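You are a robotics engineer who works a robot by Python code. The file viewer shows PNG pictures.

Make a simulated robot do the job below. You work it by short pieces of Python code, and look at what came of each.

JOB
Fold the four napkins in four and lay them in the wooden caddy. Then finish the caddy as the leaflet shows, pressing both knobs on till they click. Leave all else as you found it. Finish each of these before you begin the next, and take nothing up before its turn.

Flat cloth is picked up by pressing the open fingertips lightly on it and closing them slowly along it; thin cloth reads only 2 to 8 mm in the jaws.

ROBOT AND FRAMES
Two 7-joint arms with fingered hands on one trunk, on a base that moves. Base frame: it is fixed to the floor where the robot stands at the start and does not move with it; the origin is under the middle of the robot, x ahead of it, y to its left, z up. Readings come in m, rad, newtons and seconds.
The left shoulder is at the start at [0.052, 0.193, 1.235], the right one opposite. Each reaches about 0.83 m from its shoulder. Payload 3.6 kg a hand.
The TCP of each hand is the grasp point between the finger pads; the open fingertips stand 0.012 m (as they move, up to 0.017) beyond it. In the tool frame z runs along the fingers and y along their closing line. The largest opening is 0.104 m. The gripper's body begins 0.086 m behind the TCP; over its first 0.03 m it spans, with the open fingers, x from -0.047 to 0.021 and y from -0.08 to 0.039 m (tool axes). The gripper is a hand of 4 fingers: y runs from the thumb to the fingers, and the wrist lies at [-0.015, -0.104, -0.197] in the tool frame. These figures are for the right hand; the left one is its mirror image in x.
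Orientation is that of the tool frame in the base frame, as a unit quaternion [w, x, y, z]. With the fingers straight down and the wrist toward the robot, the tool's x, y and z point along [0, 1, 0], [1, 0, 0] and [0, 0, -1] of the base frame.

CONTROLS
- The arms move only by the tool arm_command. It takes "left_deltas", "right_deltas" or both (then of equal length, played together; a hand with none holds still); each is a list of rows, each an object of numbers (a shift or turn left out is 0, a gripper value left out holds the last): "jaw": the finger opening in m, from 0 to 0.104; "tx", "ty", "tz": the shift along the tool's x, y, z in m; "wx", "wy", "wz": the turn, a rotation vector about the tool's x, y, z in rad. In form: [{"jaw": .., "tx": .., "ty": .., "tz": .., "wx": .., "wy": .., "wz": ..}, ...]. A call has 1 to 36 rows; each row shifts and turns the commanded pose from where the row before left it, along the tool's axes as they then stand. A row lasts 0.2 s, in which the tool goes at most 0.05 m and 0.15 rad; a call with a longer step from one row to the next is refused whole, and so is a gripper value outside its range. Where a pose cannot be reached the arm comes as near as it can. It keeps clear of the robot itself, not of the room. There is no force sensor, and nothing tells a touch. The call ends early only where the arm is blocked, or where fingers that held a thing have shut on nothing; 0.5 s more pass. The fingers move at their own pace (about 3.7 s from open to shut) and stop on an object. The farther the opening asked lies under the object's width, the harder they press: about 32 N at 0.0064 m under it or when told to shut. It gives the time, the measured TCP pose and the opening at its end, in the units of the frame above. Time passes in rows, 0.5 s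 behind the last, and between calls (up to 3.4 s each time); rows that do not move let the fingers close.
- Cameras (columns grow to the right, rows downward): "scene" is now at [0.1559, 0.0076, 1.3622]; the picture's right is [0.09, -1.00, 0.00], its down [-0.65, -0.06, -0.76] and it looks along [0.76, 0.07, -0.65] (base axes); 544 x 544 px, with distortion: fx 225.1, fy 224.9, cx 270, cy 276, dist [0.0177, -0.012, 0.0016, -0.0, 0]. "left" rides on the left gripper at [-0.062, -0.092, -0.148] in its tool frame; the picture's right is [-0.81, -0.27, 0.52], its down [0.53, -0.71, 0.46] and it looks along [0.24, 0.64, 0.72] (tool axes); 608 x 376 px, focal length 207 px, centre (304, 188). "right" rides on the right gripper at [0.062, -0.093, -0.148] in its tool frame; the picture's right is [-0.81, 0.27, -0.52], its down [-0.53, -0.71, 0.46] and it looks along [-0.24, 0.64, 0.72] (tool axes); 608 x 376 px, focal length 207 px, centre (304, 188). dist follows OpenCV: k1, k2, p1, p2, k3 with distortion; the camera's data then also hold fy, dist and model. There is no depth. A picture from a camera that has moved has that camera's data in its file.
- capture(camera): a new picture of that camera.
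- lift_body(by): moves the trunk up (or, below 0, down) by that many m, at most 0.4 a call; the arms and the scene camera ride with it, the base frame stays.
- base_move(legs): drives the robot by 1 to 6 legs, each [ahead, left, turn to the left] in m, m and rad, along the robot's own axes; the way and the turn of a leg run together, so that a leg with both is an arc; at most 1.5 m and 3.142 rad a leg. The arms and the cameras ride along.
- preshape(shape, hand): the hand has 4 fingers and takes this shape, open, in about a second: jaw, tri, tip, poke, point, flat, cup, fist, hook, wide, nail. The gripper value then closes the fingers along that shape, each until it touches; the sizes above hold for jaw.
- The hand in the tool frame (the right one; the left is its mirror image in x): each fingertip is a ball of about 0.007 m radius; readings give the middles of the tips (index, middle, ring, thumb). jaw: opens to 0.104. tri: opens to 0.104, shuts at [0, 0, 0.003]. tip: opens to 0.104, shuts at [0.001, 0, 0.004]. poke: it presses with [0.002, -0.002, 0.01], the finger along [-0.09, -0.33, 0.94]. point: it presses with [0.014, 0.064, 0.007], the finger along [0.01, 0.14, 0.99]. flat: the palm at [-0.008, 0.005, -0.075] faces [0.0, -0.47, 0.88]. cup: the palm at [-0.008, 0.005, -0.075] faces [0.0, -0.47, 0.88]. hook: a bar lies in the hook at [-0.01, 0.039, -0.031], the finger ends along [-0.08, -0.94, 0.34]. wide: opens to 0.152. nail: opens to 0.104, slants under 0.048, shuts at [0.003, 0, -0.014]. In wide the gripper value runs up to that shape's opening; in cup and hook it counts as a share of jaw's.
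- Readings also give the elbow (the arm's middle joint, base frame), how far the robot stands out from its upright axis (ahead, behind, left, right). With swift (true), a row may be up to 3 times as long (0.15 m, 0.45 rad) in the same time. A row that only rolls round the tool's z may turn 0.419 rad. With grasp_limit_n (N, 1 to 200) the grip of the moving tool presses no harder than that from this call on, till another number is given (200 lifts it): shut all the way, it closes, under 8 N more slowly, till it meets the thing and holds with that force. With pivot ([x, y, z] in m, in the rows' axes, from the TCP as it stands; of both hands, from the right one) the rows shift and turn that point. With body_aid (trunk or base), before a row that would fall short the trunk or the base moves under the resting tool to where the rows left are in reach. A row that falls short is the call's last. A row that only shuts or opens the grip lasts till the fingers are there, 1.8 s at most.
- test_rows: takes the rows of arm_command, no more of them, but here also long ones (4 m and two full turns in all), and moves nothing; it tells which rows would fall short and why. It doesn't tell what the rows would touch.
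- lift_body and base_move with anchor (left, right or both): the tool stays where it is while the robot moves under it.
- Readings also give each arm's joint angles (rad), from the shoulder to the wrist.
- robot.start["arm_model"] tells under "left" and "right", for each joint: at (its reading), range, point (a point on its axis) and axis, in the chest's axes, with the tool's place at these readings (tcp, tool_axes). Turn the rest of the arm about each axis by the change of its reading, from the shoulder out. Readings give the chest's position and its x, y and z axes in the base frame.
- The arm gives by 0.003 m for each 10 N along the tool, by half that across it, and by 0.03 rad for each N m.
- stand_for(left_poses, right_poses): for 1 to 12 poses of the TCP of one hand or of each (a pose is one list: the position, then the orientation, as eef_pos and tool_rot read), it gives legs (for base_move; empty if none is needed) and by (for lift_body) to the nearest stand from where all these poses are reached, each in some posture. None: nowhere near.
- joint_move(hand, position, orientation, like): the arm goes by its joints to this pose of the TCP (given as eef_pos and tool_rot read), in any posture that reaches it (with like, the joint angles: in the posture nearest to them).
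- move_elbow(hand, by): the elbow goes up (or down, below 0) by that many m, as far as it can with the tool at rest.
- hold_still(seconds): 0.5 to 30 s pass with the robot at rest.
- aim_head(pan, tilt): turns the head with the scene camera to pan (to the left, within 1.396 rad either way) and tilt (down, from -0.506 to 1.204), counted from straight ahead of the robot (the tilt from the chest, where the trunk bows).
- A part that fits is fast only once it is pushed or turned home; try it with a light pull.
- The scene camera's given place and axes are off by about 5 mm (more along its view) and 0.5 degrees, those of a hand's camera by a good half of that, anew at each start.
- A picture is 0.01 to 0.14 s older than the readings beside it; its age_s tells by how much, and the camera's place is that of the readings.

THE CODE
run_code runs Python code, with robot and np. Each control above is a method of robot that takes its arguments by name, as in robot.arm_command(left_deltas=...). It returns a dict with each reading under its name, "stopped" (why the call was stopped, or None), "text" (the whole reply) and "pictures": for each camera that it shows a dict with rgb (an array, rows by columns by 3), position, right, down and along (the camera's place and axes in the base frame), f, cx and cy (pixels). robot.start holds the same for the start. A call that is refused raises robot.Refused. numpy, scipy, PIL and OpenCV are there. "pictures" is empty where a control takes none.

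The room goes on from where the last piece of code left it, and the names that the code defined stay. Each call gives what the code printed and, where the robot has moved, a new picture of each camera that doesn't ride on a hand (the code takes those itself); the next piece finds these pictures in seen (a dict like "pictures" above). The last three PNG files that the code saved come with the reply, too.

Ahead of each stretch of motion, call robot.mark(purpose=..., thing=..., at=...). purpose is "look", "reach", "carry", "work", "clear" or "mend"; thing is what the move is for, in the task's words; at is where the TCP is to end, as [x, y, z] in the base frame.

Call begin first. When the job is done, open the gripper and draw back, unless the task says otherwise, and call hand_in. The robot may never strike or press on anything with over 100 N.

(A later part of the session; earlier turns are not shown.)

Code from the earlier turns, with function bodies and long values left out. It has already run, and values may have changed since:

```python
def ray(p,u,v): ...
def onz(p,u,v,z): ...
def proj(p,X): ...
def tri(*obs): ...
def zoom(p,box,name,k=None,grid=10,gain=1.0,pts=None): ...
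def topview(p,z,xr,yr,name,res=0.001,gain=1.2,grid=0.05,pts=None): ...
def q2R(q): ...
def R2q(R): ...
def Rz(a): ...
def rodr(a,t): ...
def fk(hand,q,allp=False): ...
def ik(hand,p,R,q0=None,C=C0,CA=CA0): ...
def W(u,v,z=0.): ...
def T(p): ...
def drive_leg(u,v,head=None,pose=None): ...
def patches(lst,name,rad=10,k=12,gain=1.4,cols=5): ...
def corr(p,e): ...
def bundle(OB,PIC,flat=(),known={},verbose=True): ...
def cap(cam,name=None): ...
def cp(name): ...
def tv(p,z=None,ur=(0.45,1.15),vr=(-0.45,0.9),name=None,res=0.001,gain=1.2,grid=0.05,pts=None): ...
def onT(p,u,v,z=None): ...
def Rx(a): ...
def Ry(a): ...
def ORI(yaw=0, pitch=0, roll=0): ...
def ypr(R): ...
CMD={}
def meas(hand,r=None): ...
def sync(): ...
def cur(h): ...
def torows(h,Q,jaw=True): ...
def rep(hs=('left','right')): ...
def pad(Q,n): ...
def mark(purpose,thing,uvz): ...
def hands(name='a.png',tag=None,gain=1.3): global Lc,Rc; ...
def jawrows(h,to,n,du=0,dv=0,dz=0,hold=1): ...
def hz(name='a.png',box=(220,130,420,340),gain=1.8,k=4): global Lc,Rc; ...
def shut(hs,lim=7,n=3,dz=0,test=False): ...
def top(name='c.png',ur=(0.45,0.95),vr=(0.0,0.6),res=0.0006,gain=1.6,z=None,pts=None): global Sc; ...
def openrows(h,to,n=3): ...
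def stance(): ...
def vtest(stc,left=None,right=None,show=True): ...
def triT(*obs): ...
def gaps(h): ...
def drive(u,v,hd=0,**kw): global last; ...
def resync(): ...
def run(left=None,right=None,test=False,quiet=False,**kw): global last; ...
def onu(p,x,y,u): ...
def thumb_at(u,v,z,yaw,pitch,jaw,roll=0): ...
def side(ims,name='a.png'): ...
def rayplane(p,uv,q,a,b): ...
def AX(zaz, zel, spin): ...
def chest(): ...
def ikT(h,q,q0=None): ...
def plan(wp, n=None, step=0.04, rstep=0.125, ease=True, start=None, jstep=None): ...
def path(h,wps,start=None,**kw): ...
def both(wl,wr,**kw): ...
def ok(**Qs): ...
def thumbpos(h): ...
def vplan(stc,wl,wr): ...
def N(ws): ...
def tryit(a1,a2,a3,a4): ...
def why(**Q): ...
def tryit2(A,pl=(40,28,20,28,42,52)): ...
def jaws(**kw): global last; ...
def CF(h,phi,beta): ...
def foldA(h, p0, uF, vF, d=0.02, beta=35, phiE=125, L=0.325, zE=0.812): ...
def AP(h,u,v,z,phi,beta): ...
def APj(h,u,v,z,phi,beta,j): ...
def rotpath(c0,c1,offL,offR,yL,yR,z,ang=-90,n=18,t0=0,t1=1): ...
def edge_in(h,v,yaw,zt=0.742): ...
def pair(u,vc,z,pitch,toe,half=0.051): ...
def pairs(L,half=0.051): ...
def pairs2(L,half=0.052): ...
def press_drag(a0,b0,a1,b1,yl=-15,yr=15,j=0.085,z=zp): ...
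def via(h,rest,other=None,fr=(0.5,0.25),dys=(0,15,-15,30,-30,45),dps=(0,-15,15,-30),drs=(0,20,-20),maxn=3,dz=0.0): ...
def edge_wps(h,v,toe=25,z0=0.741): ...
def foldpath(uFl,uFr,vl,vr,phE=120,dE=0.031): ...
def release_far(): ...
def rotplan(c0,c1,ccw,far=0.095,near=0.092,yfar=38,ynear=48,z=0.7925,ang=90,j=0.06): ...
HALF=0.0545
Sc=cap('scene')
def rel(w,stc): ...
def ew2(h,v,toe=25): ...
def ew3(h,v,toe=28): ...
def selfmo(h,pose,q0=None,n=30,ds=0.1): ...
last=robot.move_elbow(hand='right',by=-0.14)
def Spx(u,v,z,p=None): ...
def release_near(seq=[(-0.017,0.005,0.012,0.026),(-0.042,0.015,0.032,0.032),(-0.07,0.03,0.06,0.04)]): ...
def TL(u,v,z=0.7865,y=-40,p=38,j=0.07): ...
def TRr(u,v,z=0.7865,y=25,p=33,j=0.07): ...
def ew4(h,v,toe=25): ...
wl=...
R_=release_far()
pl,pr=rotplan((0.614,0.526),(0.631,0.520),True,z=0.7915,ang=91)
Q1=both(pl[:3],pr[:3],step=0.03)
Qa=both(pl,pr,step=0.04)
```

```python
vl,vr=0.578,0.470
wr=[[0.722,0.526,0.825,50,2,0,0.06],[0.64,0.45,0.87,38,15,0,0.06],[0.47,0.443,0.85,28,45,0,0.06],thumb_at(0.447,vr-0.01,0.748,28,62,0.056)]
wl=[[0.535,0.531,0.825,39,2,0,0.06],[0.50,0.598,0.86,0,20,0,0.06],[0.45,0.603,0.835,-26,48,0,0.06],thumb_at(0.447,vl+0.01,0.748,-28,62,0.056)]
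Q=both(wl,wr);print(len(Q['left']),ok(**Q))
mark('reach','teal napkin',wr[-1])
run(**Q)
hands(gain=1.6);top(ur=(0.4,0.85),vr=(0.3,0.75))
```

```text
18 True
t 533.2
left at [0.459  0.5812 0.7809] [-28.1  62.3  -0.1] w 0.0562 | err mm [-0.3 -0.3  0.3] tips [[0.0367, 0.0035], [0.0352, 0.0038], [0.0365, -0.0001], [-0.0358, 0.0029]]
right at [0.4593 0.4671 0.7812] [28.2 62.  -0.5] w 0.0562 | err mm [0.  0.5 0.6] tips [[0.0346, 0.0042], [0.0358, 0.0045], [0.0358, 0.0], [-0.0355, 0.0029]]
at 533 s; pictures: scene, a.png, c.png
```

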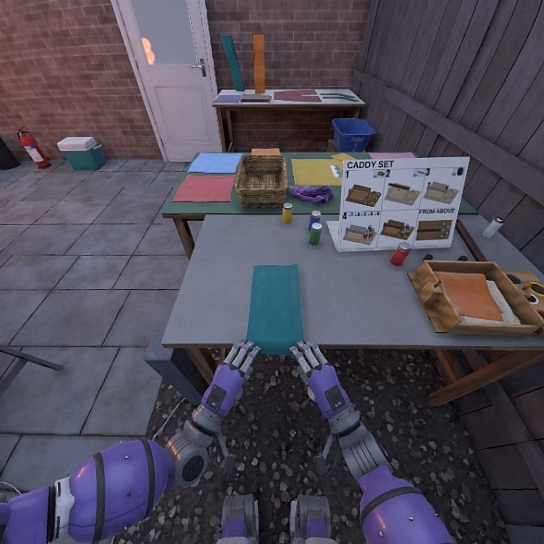

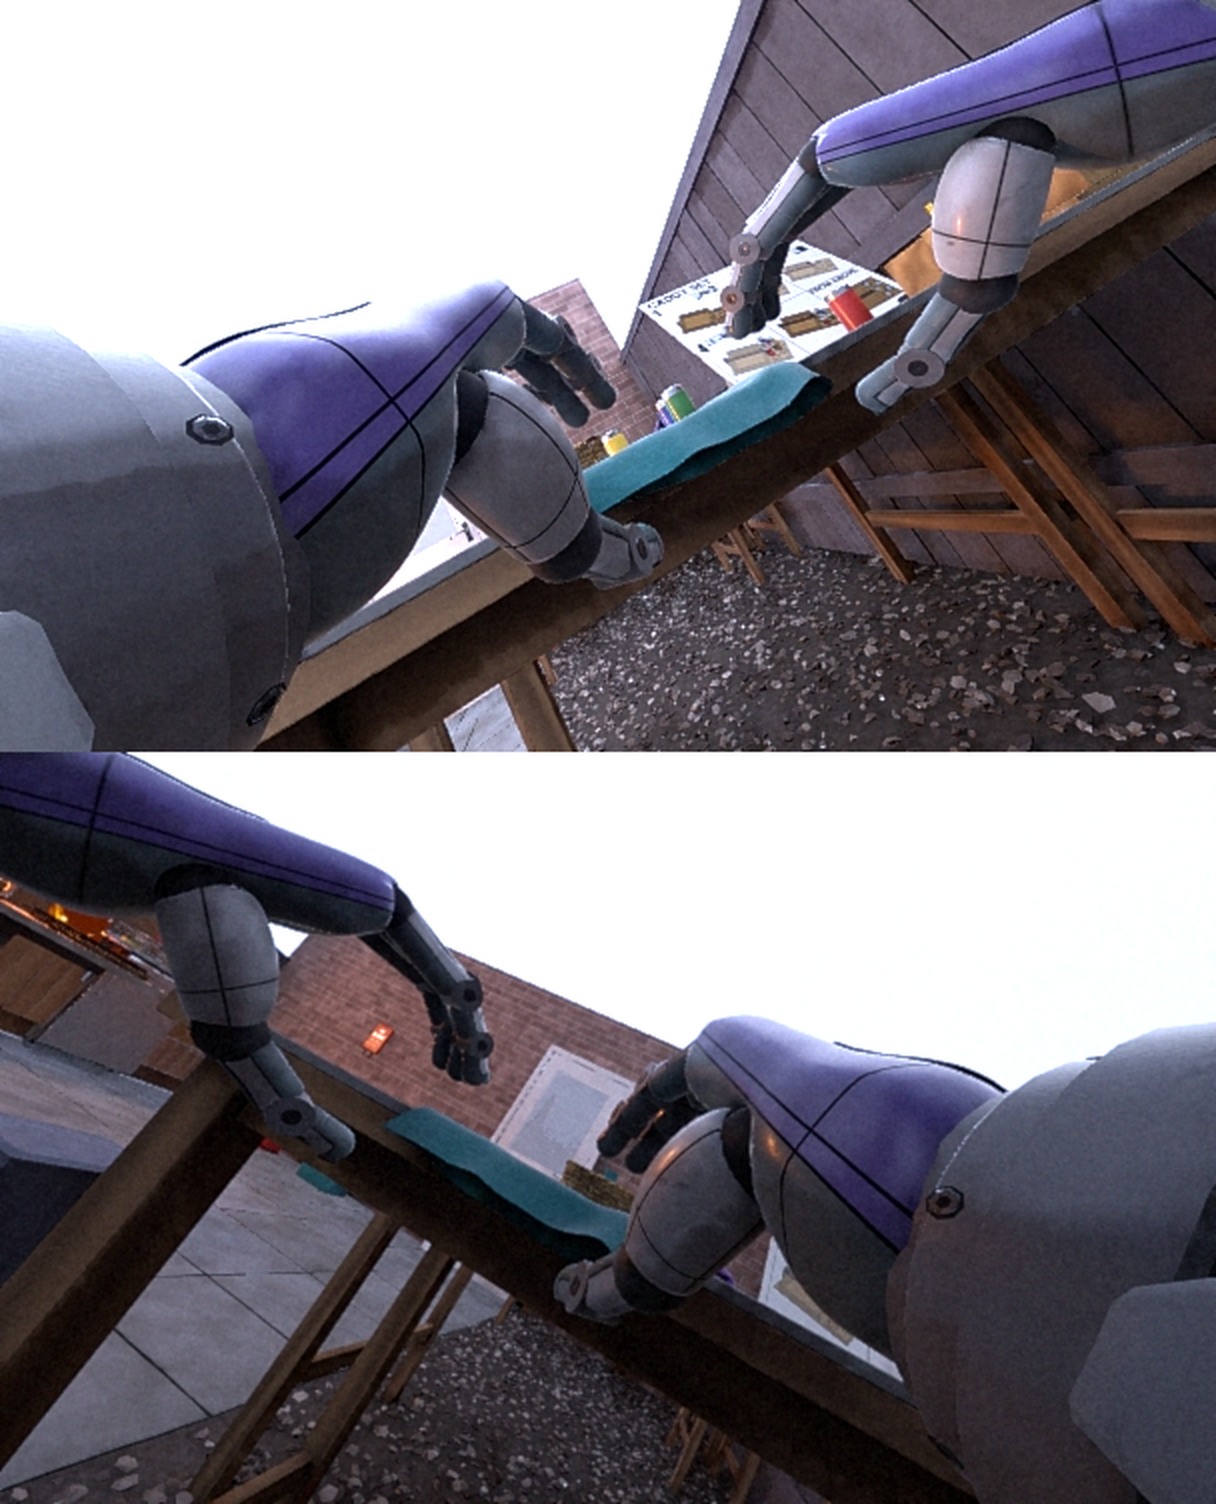

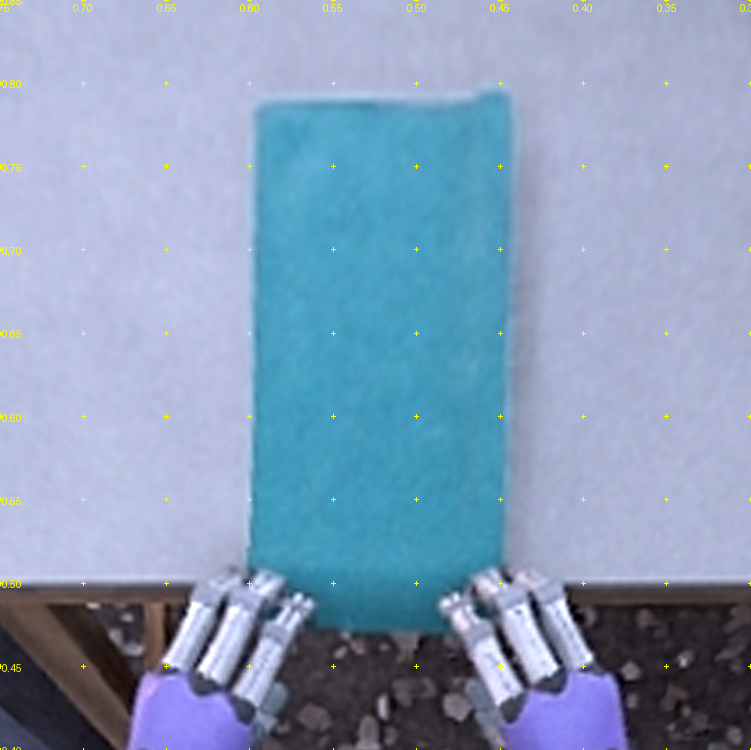

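```python
def ew5(h,v,toe=28):
    y=-toe if h=='left' else toe
    return [thumb_at(0.468,v,0.743,y,62,0.056),thumb_at(0.489,v,0.744,y,62,0.054),thumb_at(0.490,v,0.761,y,62,0.044),thumb_at(0.486,v,0.775,y,60,0.032)]
wl=ew5('left',0.584);wr=ew5('right',0.467)
mark('reach','teal napkin',wr[-1])
run(**both(wl,wr,step=0.018,jstep=0.006),quiet=True)
shut(['left','right'],7,3)
print(gaps('left'),gaps('right'))
hands(gain=1.7)
```

```text
t 538.1
left at [0.4939 0.5795 0.7963] [-28.   60.   -0.2] w 0.0 | err mm [-0.  -0.3 -0.4] tips [[0.0043, 0.0048], [0.0029, 0.0034], [-0.0012, 0.0009], [-0.0096, 0.0044]]
right at [0.4943 0.4717 0.7969] [27.4 60.   0.4] w 0.0 | err mm [0.3 0.4 0.2] tips [[0.0043, 0.0049], [0.0031, 0.0053], [0.0002, -0.0008], [-0.0091, 0.0038]]
[0.0139 0.0125 0.0084] [0.0134 0.0122 0.0093]
at 538 s; pictures: scene, a.png
```

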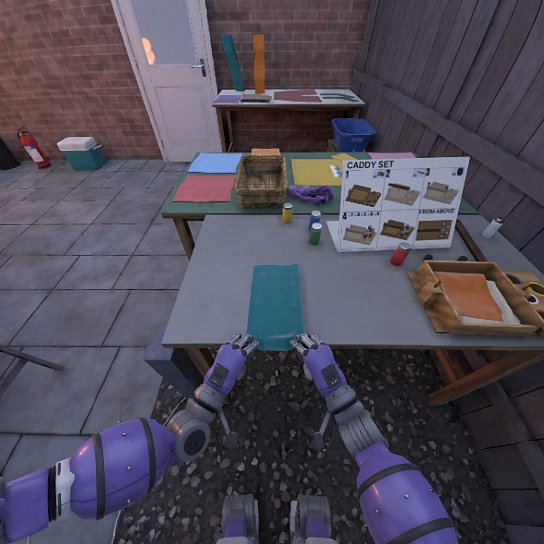

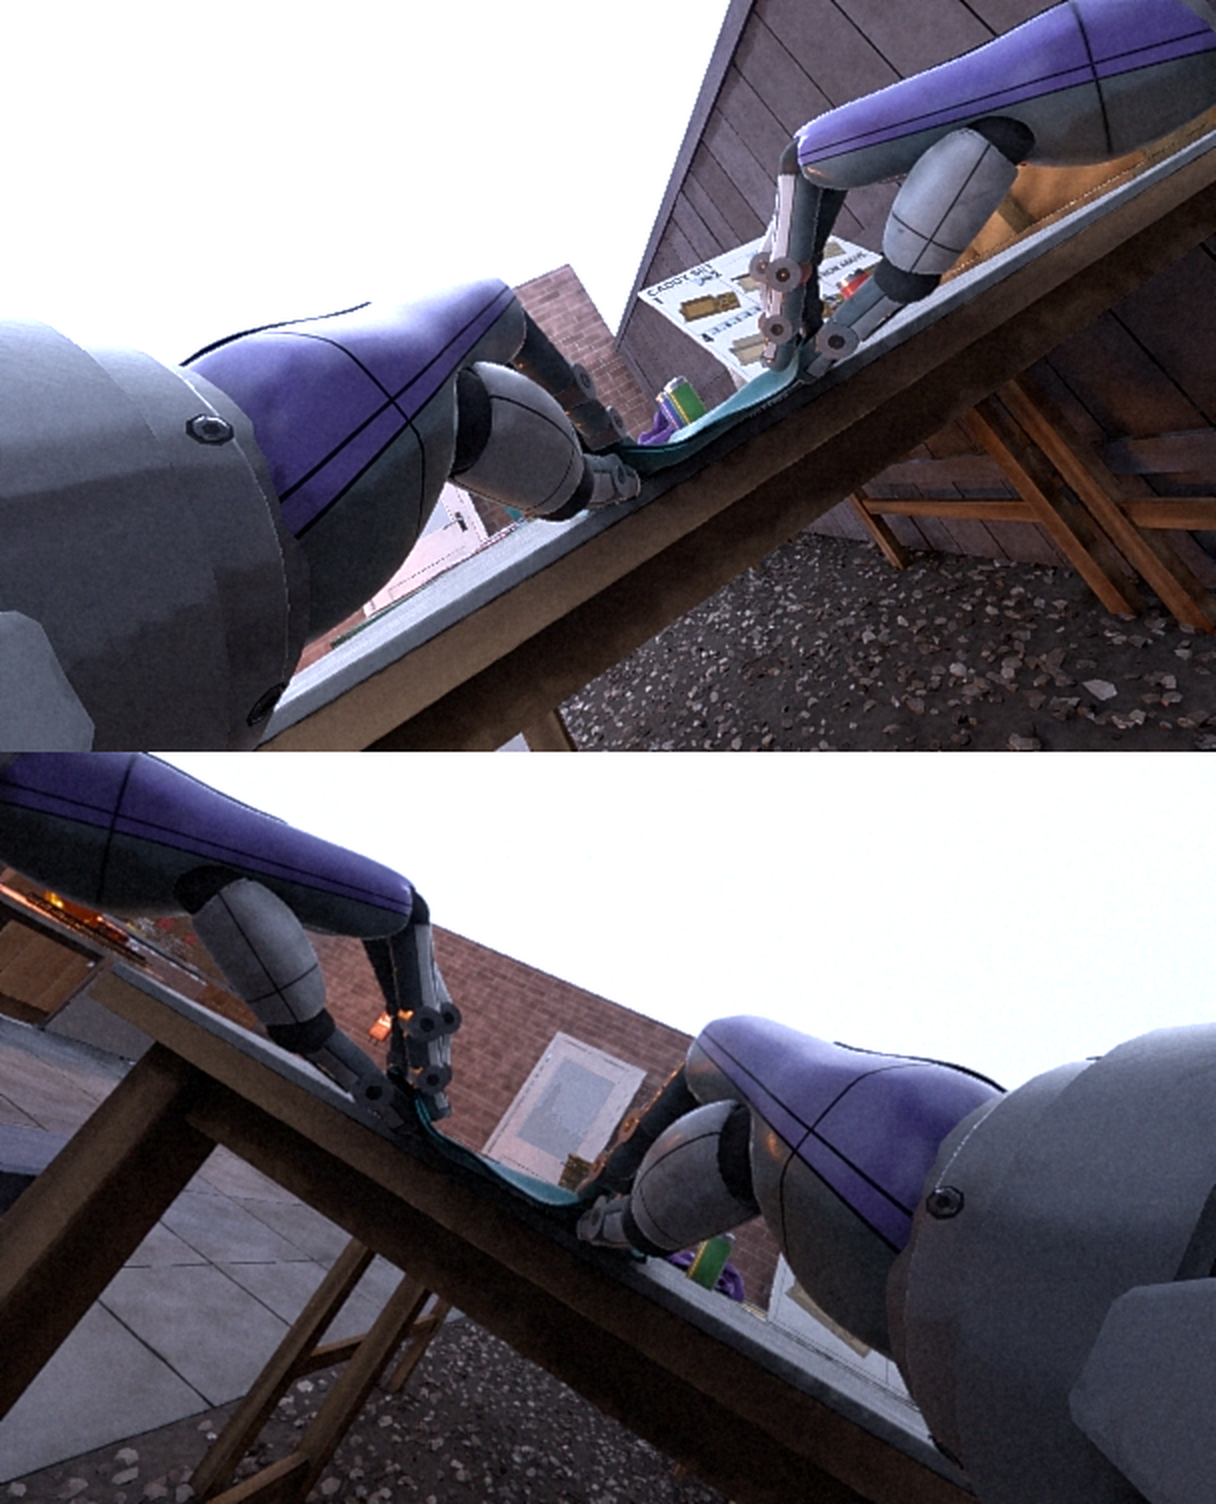

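```python
L=[(0.50,0.522,0.86,54,28,26),(0.53,0.47,0.98,40,29,20),(0.57,0.38,1.085,25,30,15),(0.577,0.318,1.10,22,30,15)]
wl,wr=pairs2(L,half=HALF)
Q=both(wl,wr,step=0.035);print(len(Q['left']),ok(**Q))
mark('carry','teal napkin',(0.59,-0.10,0.87))
run(**Q)
print(gaps('left'),gaps('right'),T(last['right_elbow']),last['stands out'],last['right_joint angles'])
hands(gain=1.4)
```

```text
14 True
t 541.5
left at [0.5741 0.3711 1.101 ] [-30.7  21.9   0.4] w 0.0 | err mm [-2.9 -1.4  1. ] tips [[0.0043, 0.0048], [0.0013, 0.005], [-0.0012, 0.0009], [-0.0079, 0.0039]]
right at [0.5753 0.2645 1.1015] [15.1 22.   0.1] w 0.0 | err mm [-1.7  1.   1.5] tips [[0.0043, 0.0049], [0.0031, 0.0053], [0.0002, -0.0008], [-0.0083, 0.0041]]
[0.0122 0.0092 0.0067] [0.0126 0.0114 0.0085] [0.21052383 0.04404223 1.116     ] [0.52, 0.26, 0.27, 0.55] [0.691, 1.141, -0.051, 2.302, 0.948, -1.127, 0.506]
at 542 s; pictures: scene, a.png
```

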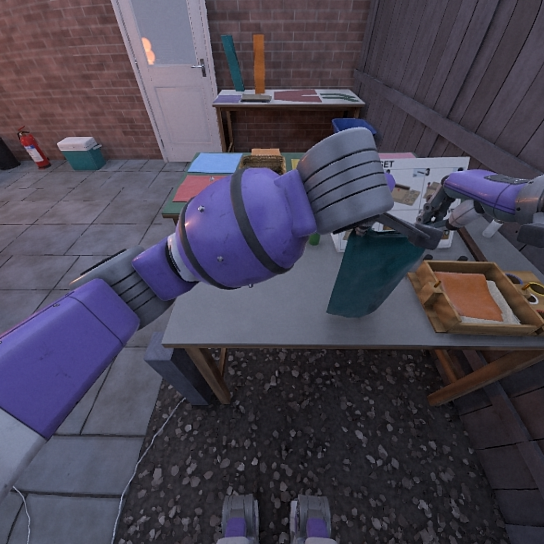

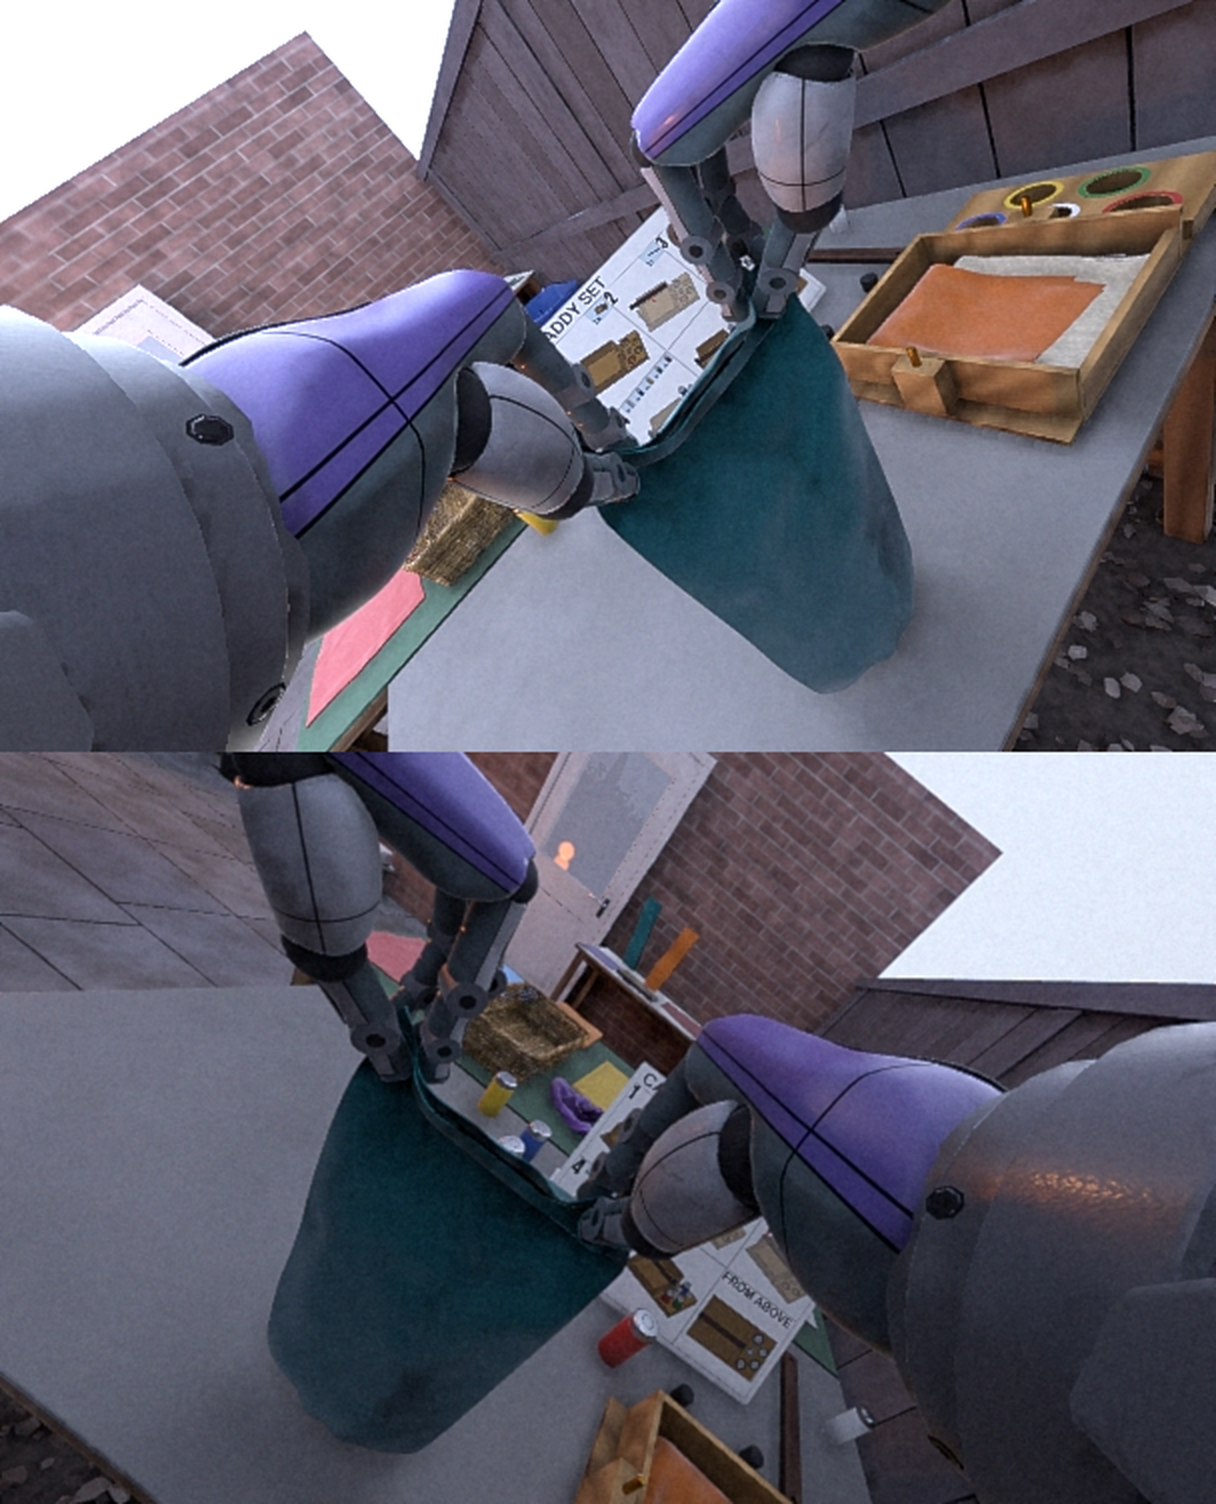

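```python
last=robot.move_elbow(hand='right',by=-0.125)
print(last['stopped'],T(last['right_elbow']),last['stands out'])
def drive2(pts,hd=0,**kw):
    global last
    J={h:CMD[h][2] for h in CMD};s=stance();legs=[];p=s[:2].copy();a=np.radians(s[2])
    for i,q in enumerate(pts):
        d=np.array(q)-p;R=np.array([[np.cos(a),np.sin(a)],[-np.sin(a),np.cos(a)]]);l=R@d
        t=0.0 if i<len(pts)-1 else np.radians(hd)-a
        legs.append([float(l[0]),float(l[1]),float(t)]);p=np.array(q)
    last=robot.base_move(legs=legs,**kw);sync()
    for h in J: CMD[h][2]=J[h]
    print('stopped',last['stopped'],'stance',stance().round(3),'t',last['t'])
assert last['stands out'][3]<0.47
drive2([(0.008,0.40),(0.008,0.158)])
print(np.round(cur('left'),3),np.round(cur('right'),3),T(last['right_elbow']))
hands(gain=1.4);top(ur=(0.4,0.85),vr=(-0.3,0.2),z=0.815)
```

```text
None [0.26926286 0.16597141 0.996     ] [0.52, 0.26, 0.28, 0.42]
stopped None stance [ 0.013  0.163 -0.057] t 548.5
[ 4.9600e-01  1.2000e-02  1.1010e+00 -3.0812e+01  2.1954e+01  3.2900e-01
  0.0000e+00] [ 0.497 -0.095  1.1   14.954 22.206  0.122  0.   ] [ 0.19030216 -0.19252295  0.996     ]
at 549 s; pictures: scene, a.png, c.png
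```

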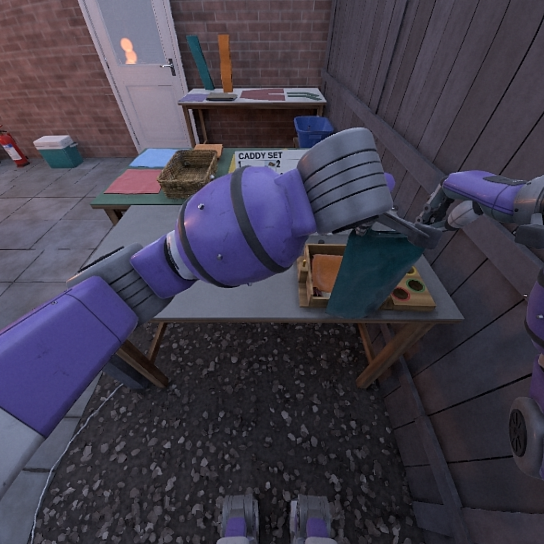

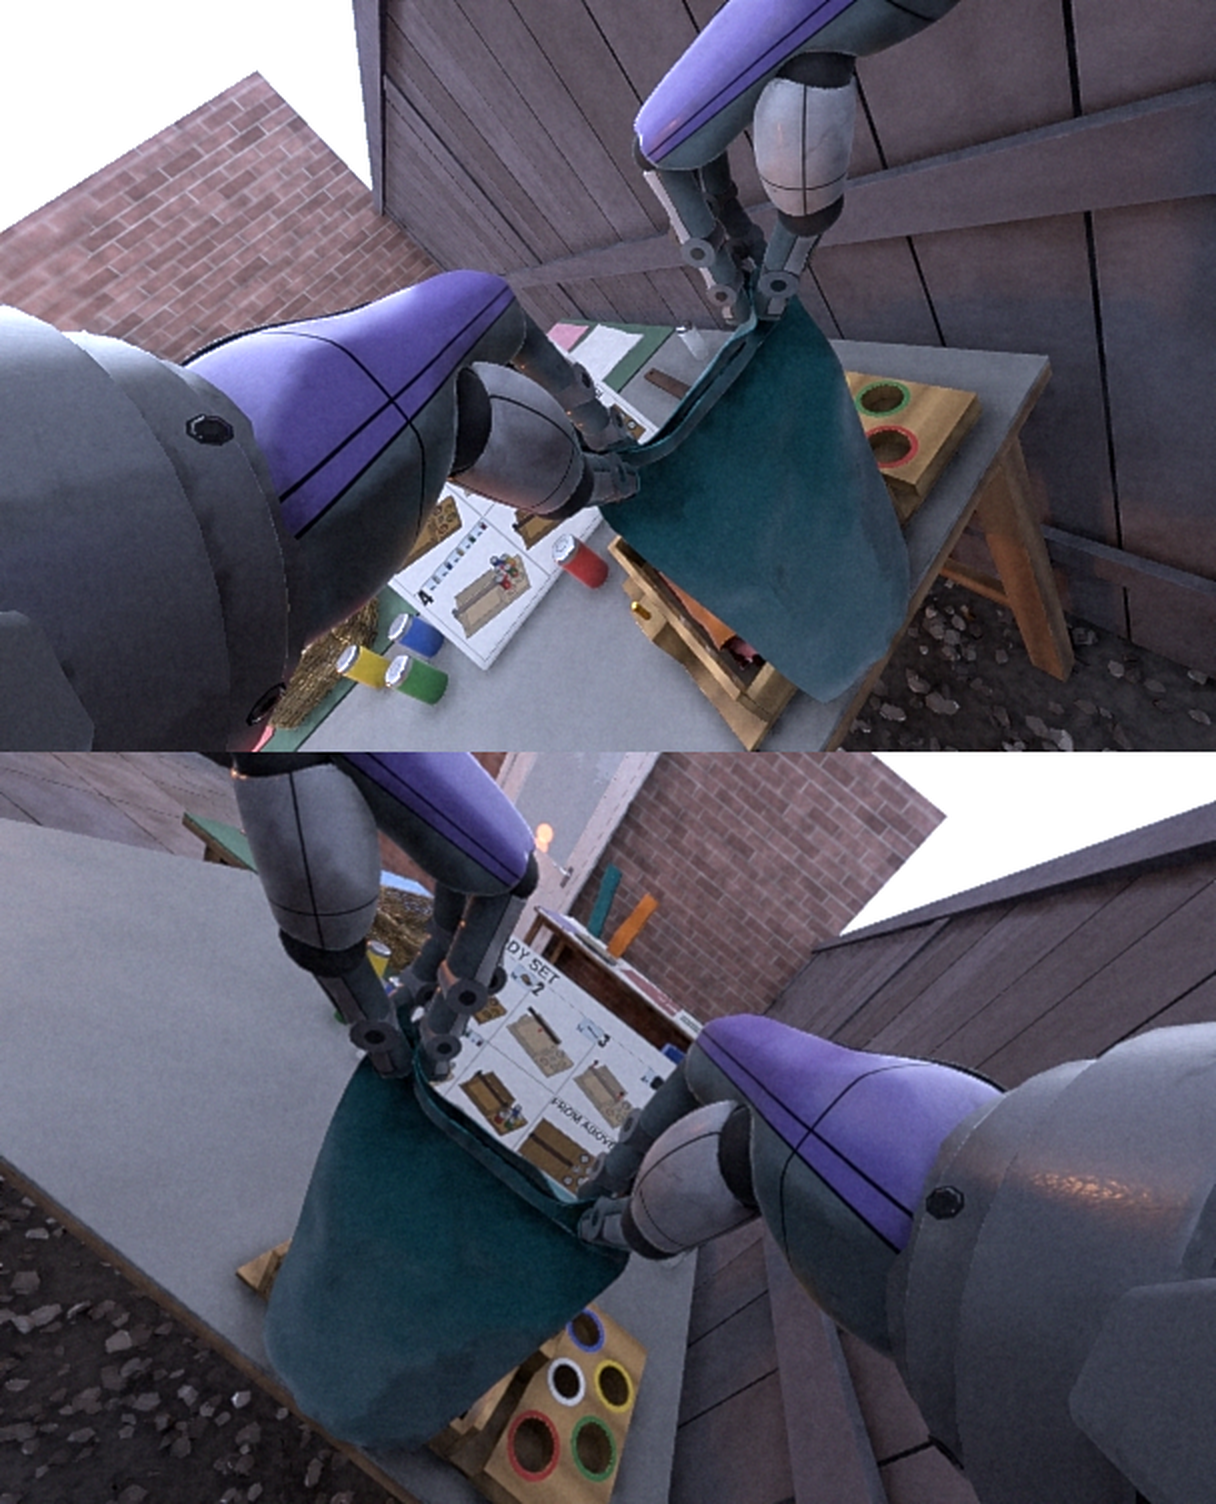

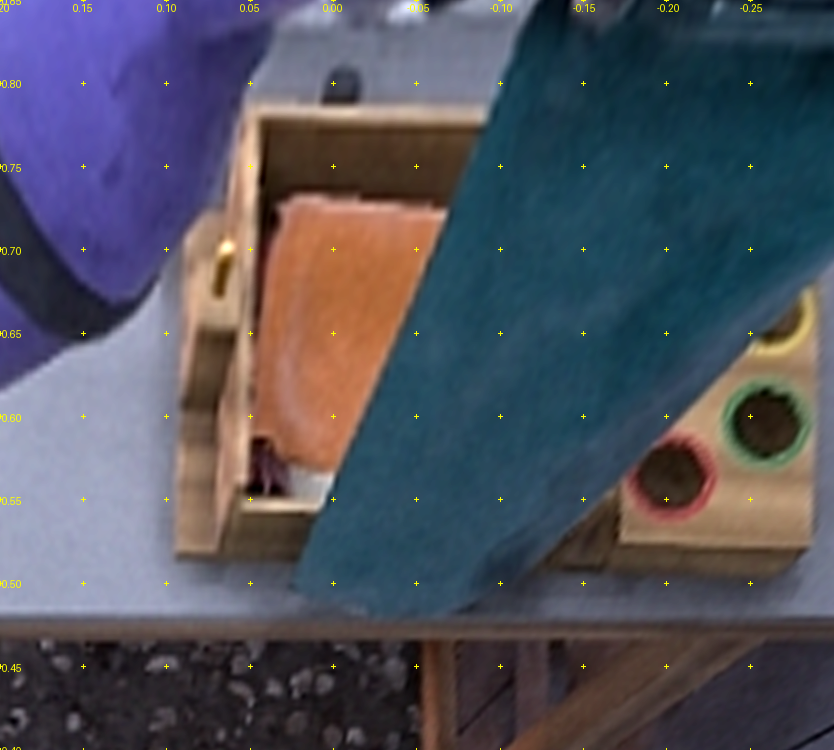

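```python
L=[(0.585,-0.040,1.035,28,29,15),(0.672,-0.040,0.998,35,27,15)]
wl,wr=pairs2(L,half=HALF)
Q=both(wl,wr,step=0.022);print(len(Q['left']),ok(**Q))
run(**Q)
print(T(last['right_elbow']),last['stands out'],gaps('left'),gaps('right'))
hands(gain=1.4);top(ur=(0.4,0.85),vr=(-0.3,0.2),z=0.825)
```

```text
12 True
t 551.5
left at [0.6718 0.0124 0.9986] [-27.2  34.8  -0.1] w 0.0 | err mm [-0.2 -2.1  0.6] tips [[0.0043, 0.0048], [0.0013, 0.005], [-0.0012, 0.0009], [-0.0079, 0.0039]]
right at [ 0.6718 -0.0954  0.9971] [14.8 34.9  0.2] w 0.0 | err mm [-0.2 -0.9 -0.9] tips [[0.0043, 0.0049], [0.0031, 0.0053], [0.0002, -0.0008], [-0.0083, 0.0041]]
[ 0.21958701 -0.13714789  0.984     ] [0.69, 0.26, 0.26, 0.4] [0.0122 0.0092 0.0067] [0.0126 0.0114 0.0085]
at 552 s; pictures: scene, a.png, c.png
```

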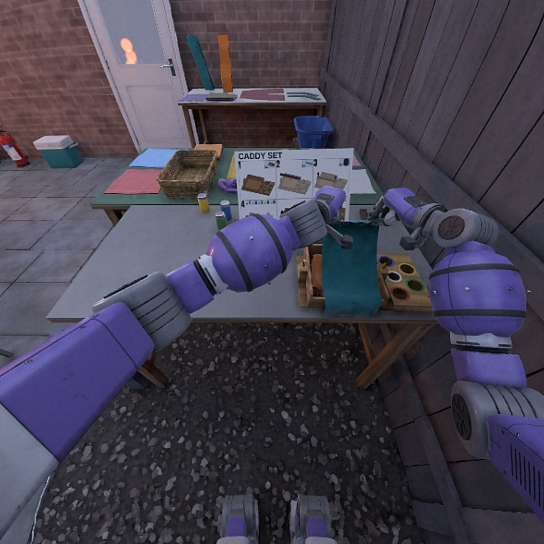

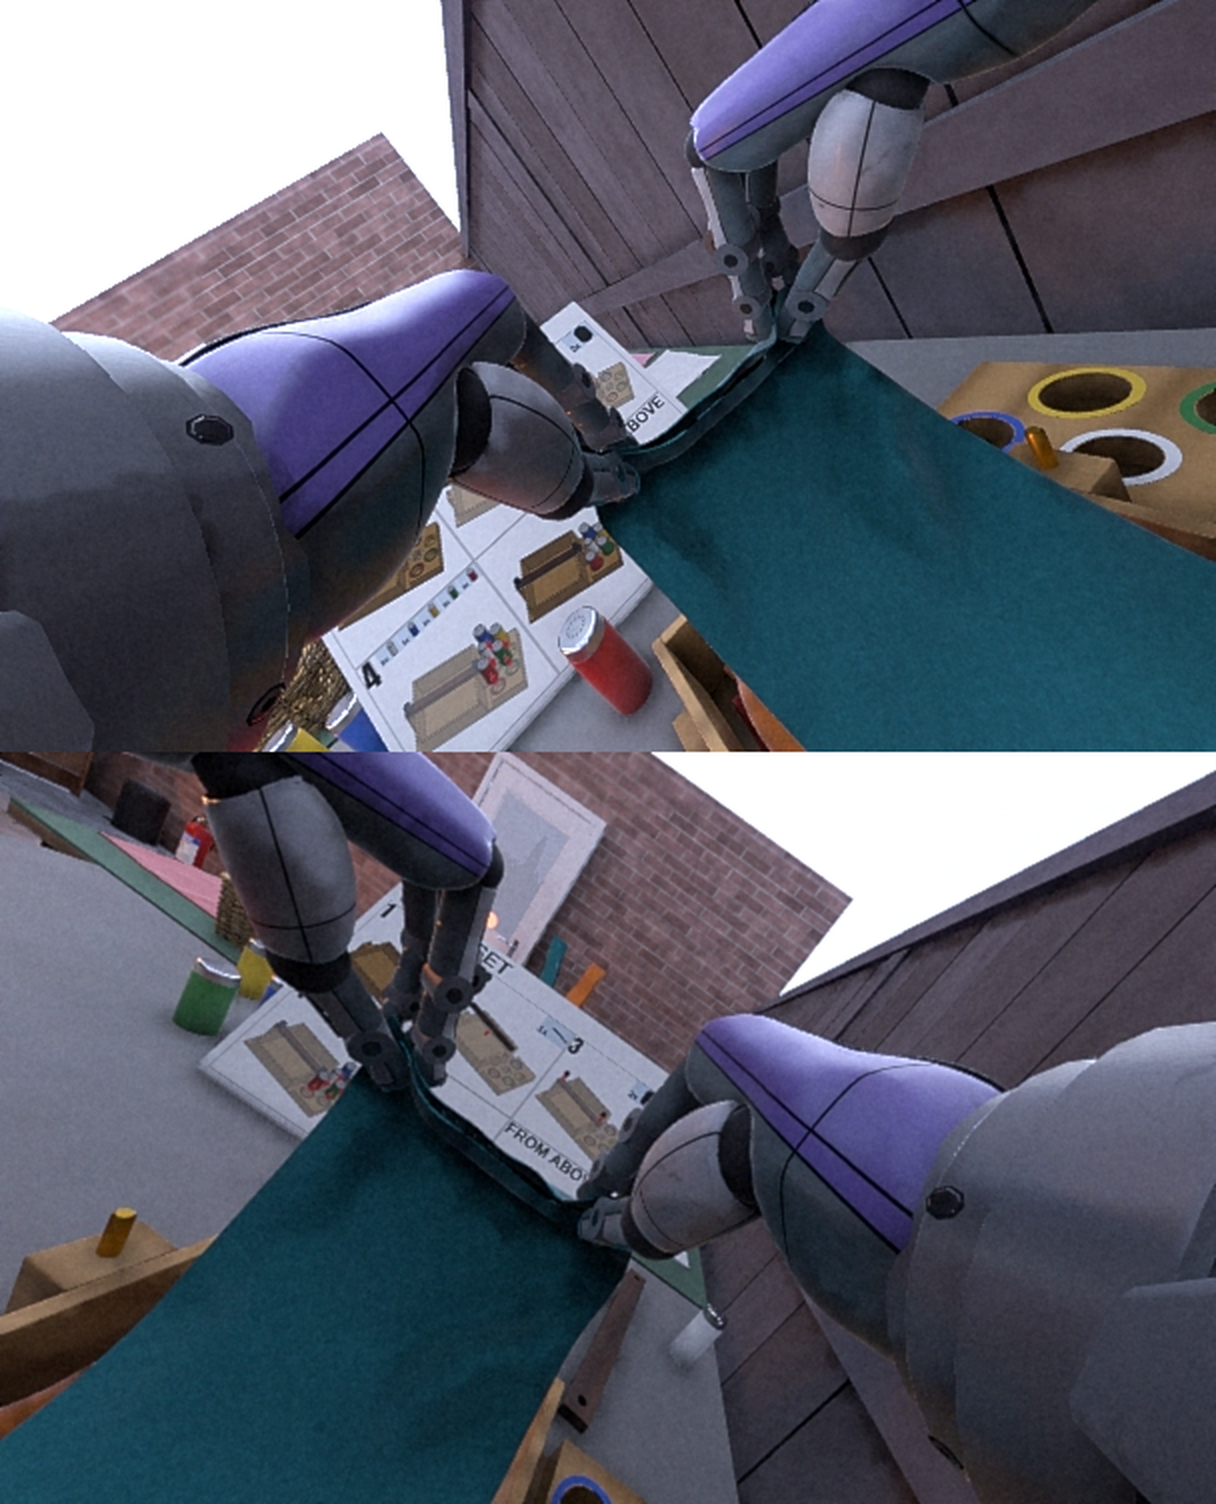

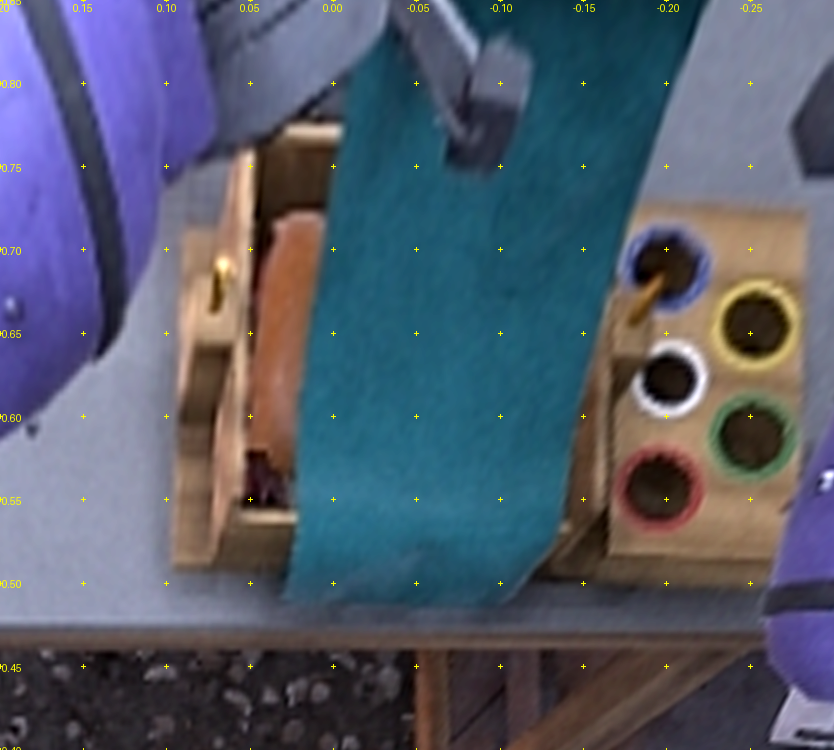

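```python
L=[(0.71,-0.040,1.0,38,27,15)]
wl,wr=pairs2(L,half=HALF)
run(**both(wl,wr,step=0.011))
hands(gain=1.4);top(ur=(0.4,0.85),vr=(-0.3,0.2),z=0.82)
zoom(Sc,(295,250,395,320),'b.png',gain=1.5)
```

```text
t 553.1
left at [0.7098 0.0132 0.9998] [-27.2  37.8  -0.1] w 0.0 | err mm [-0.2 -1.3 -0.2] tips [[0.0043, 0.0048], [0.0013, 0.005], [-0.0012, 0.0009], [-0.0079, 0.0039]]
right at [ 0.7102 -0.0951  0.9998] [15.  37.9 -0. ] w 0.0 | err mm [ 0.2 -0.6 -0.2] tips [[0.0043, 0.0049], [0.0031, 0.0053], [0.0002, -0.0008], [-0.0083, 0.0041]]
at 554 s; pictures: scene, a.png, c.png, b.png
```

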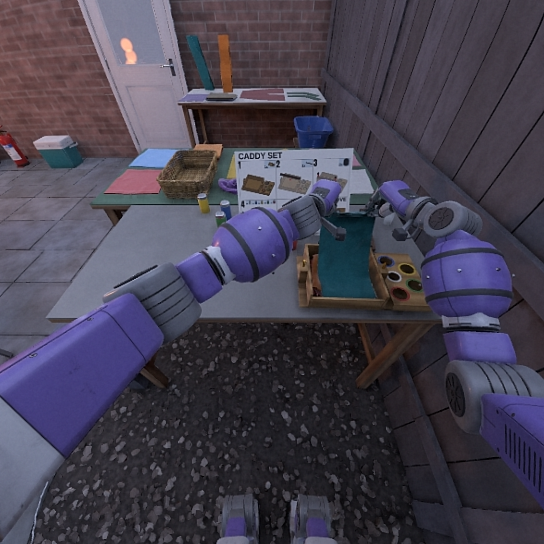

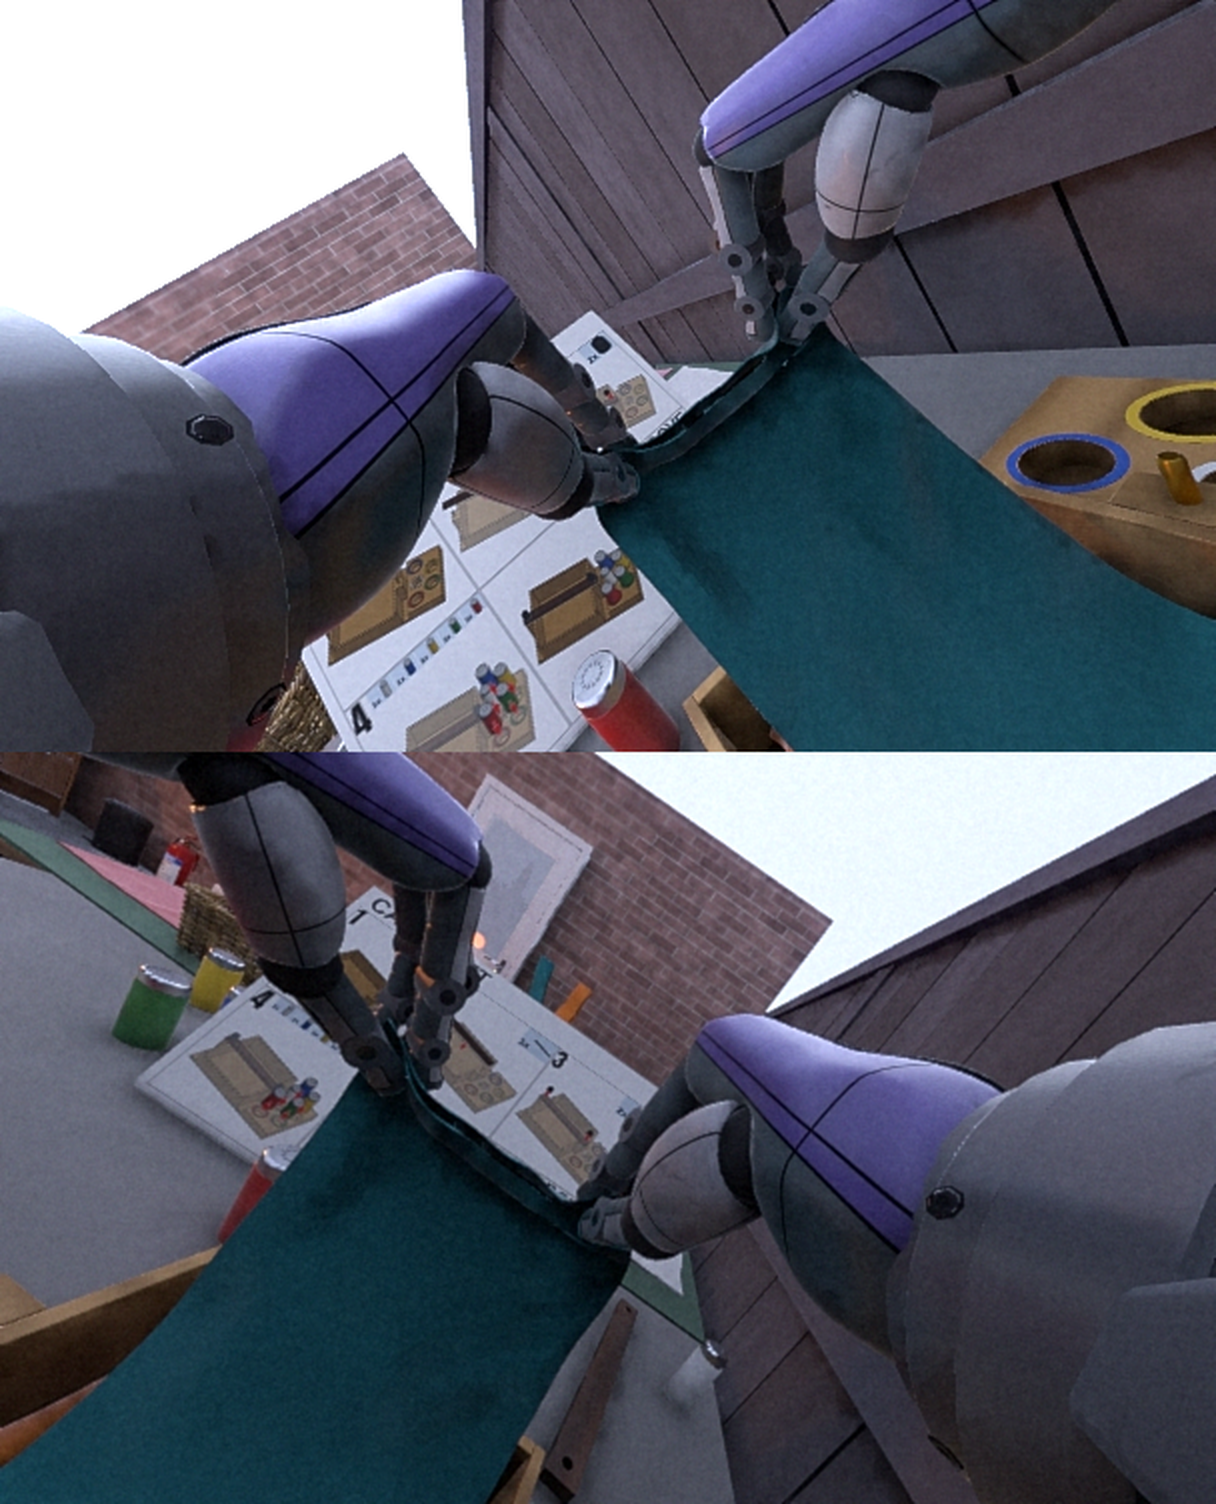

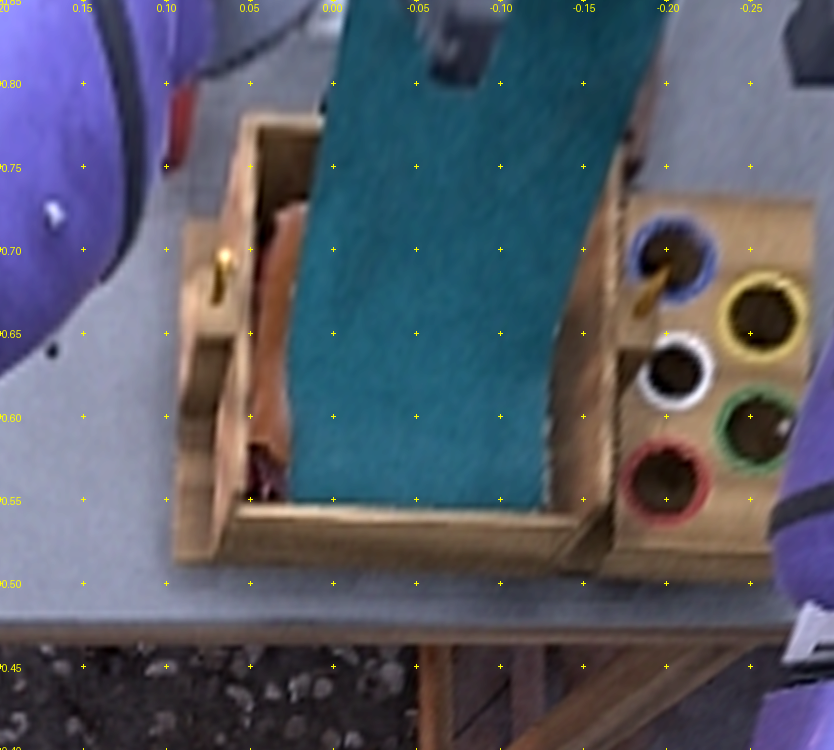

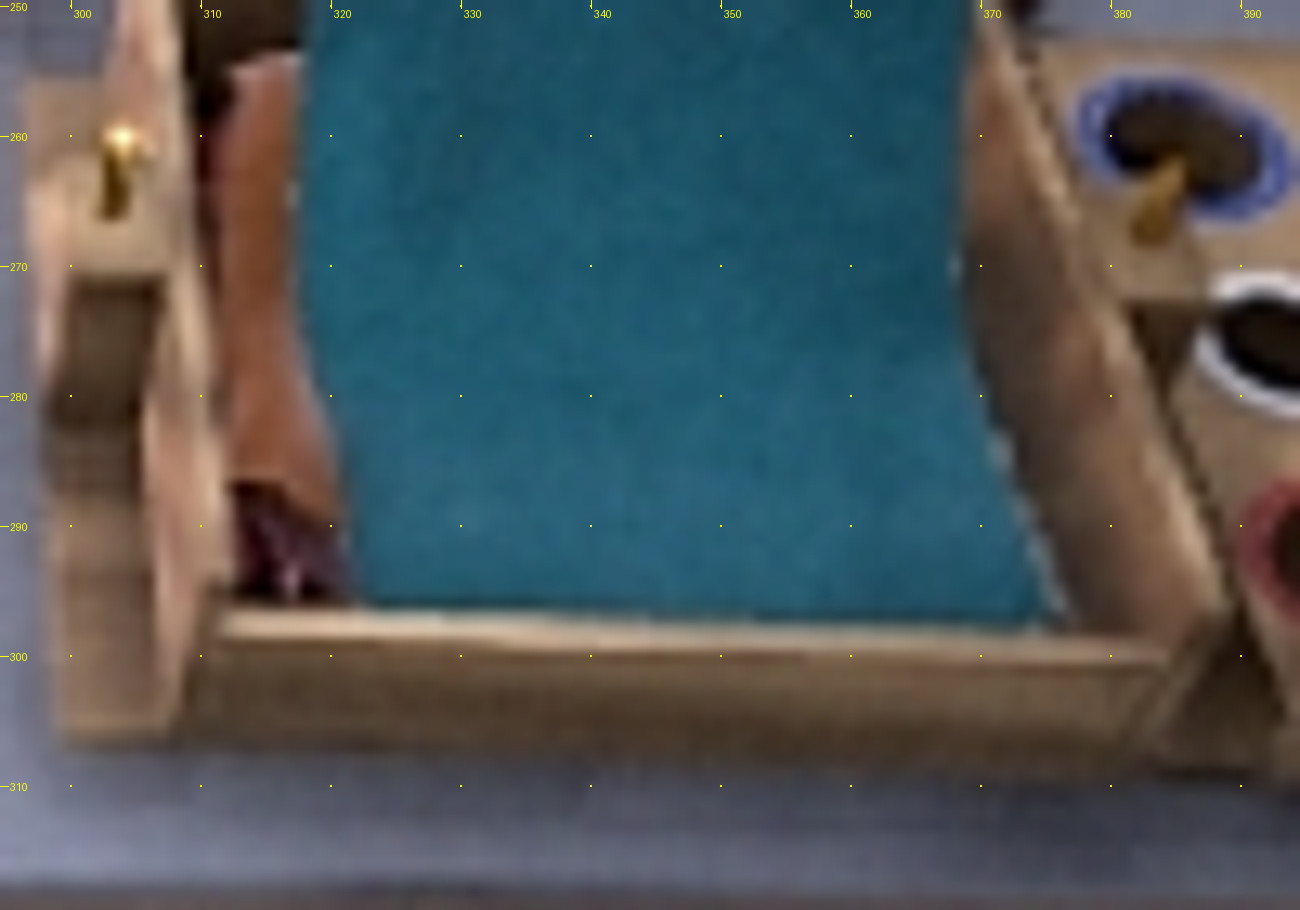

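```python
L=[(0.700,-0.046,0.970,38,27,15),(0.650,-0.051,0.919,42,27,15),(0.600,-0.053,0.869,46,27,15),(0.588,-0.053,0.861,47,27,15)]
wl,wr=pairs2(L,half=HALF)
Q=both(wl,wr,step=0.018);print(len(Q['left']),ok(**Q))
mark('work','teal napkin',wr[-1])
run(**Q)
print(T(last['right_elbow']),last['stands out'])
hands(gain=1.8);top(ur=(0.4,0.85),vr=(-0.3,0.2),z=0.825)
```

```text
13 True
t 557.0
left at [ 5.883e-01 -1.000e-04  8.611e-01] [-26.9  46.7  -0. ] w 0.0 | err mm [ 0.3 -1.6  0.1] tips [[0.0039, 0.0045], [0.0013, 0.005], [-0.0012, 0.0009], [-0.0079, 0.0039]]
right at [ 0.5878 -0.1086  0.8609] [15.  46.7 -0.2] w 0.0 | err mm [-0.2 -1.1 -0.1] tips [[0.0043, 0.0049], [0.0031, 0.0053], [0.0002, -0.0008], [-0.0083, 0.0041]]
[ 0.09780441 -0.13959691  0.941     ] [0.6, 0.26, 0.26, 0.41]
at 557 s; pictures: scene, a.png, c.png
```

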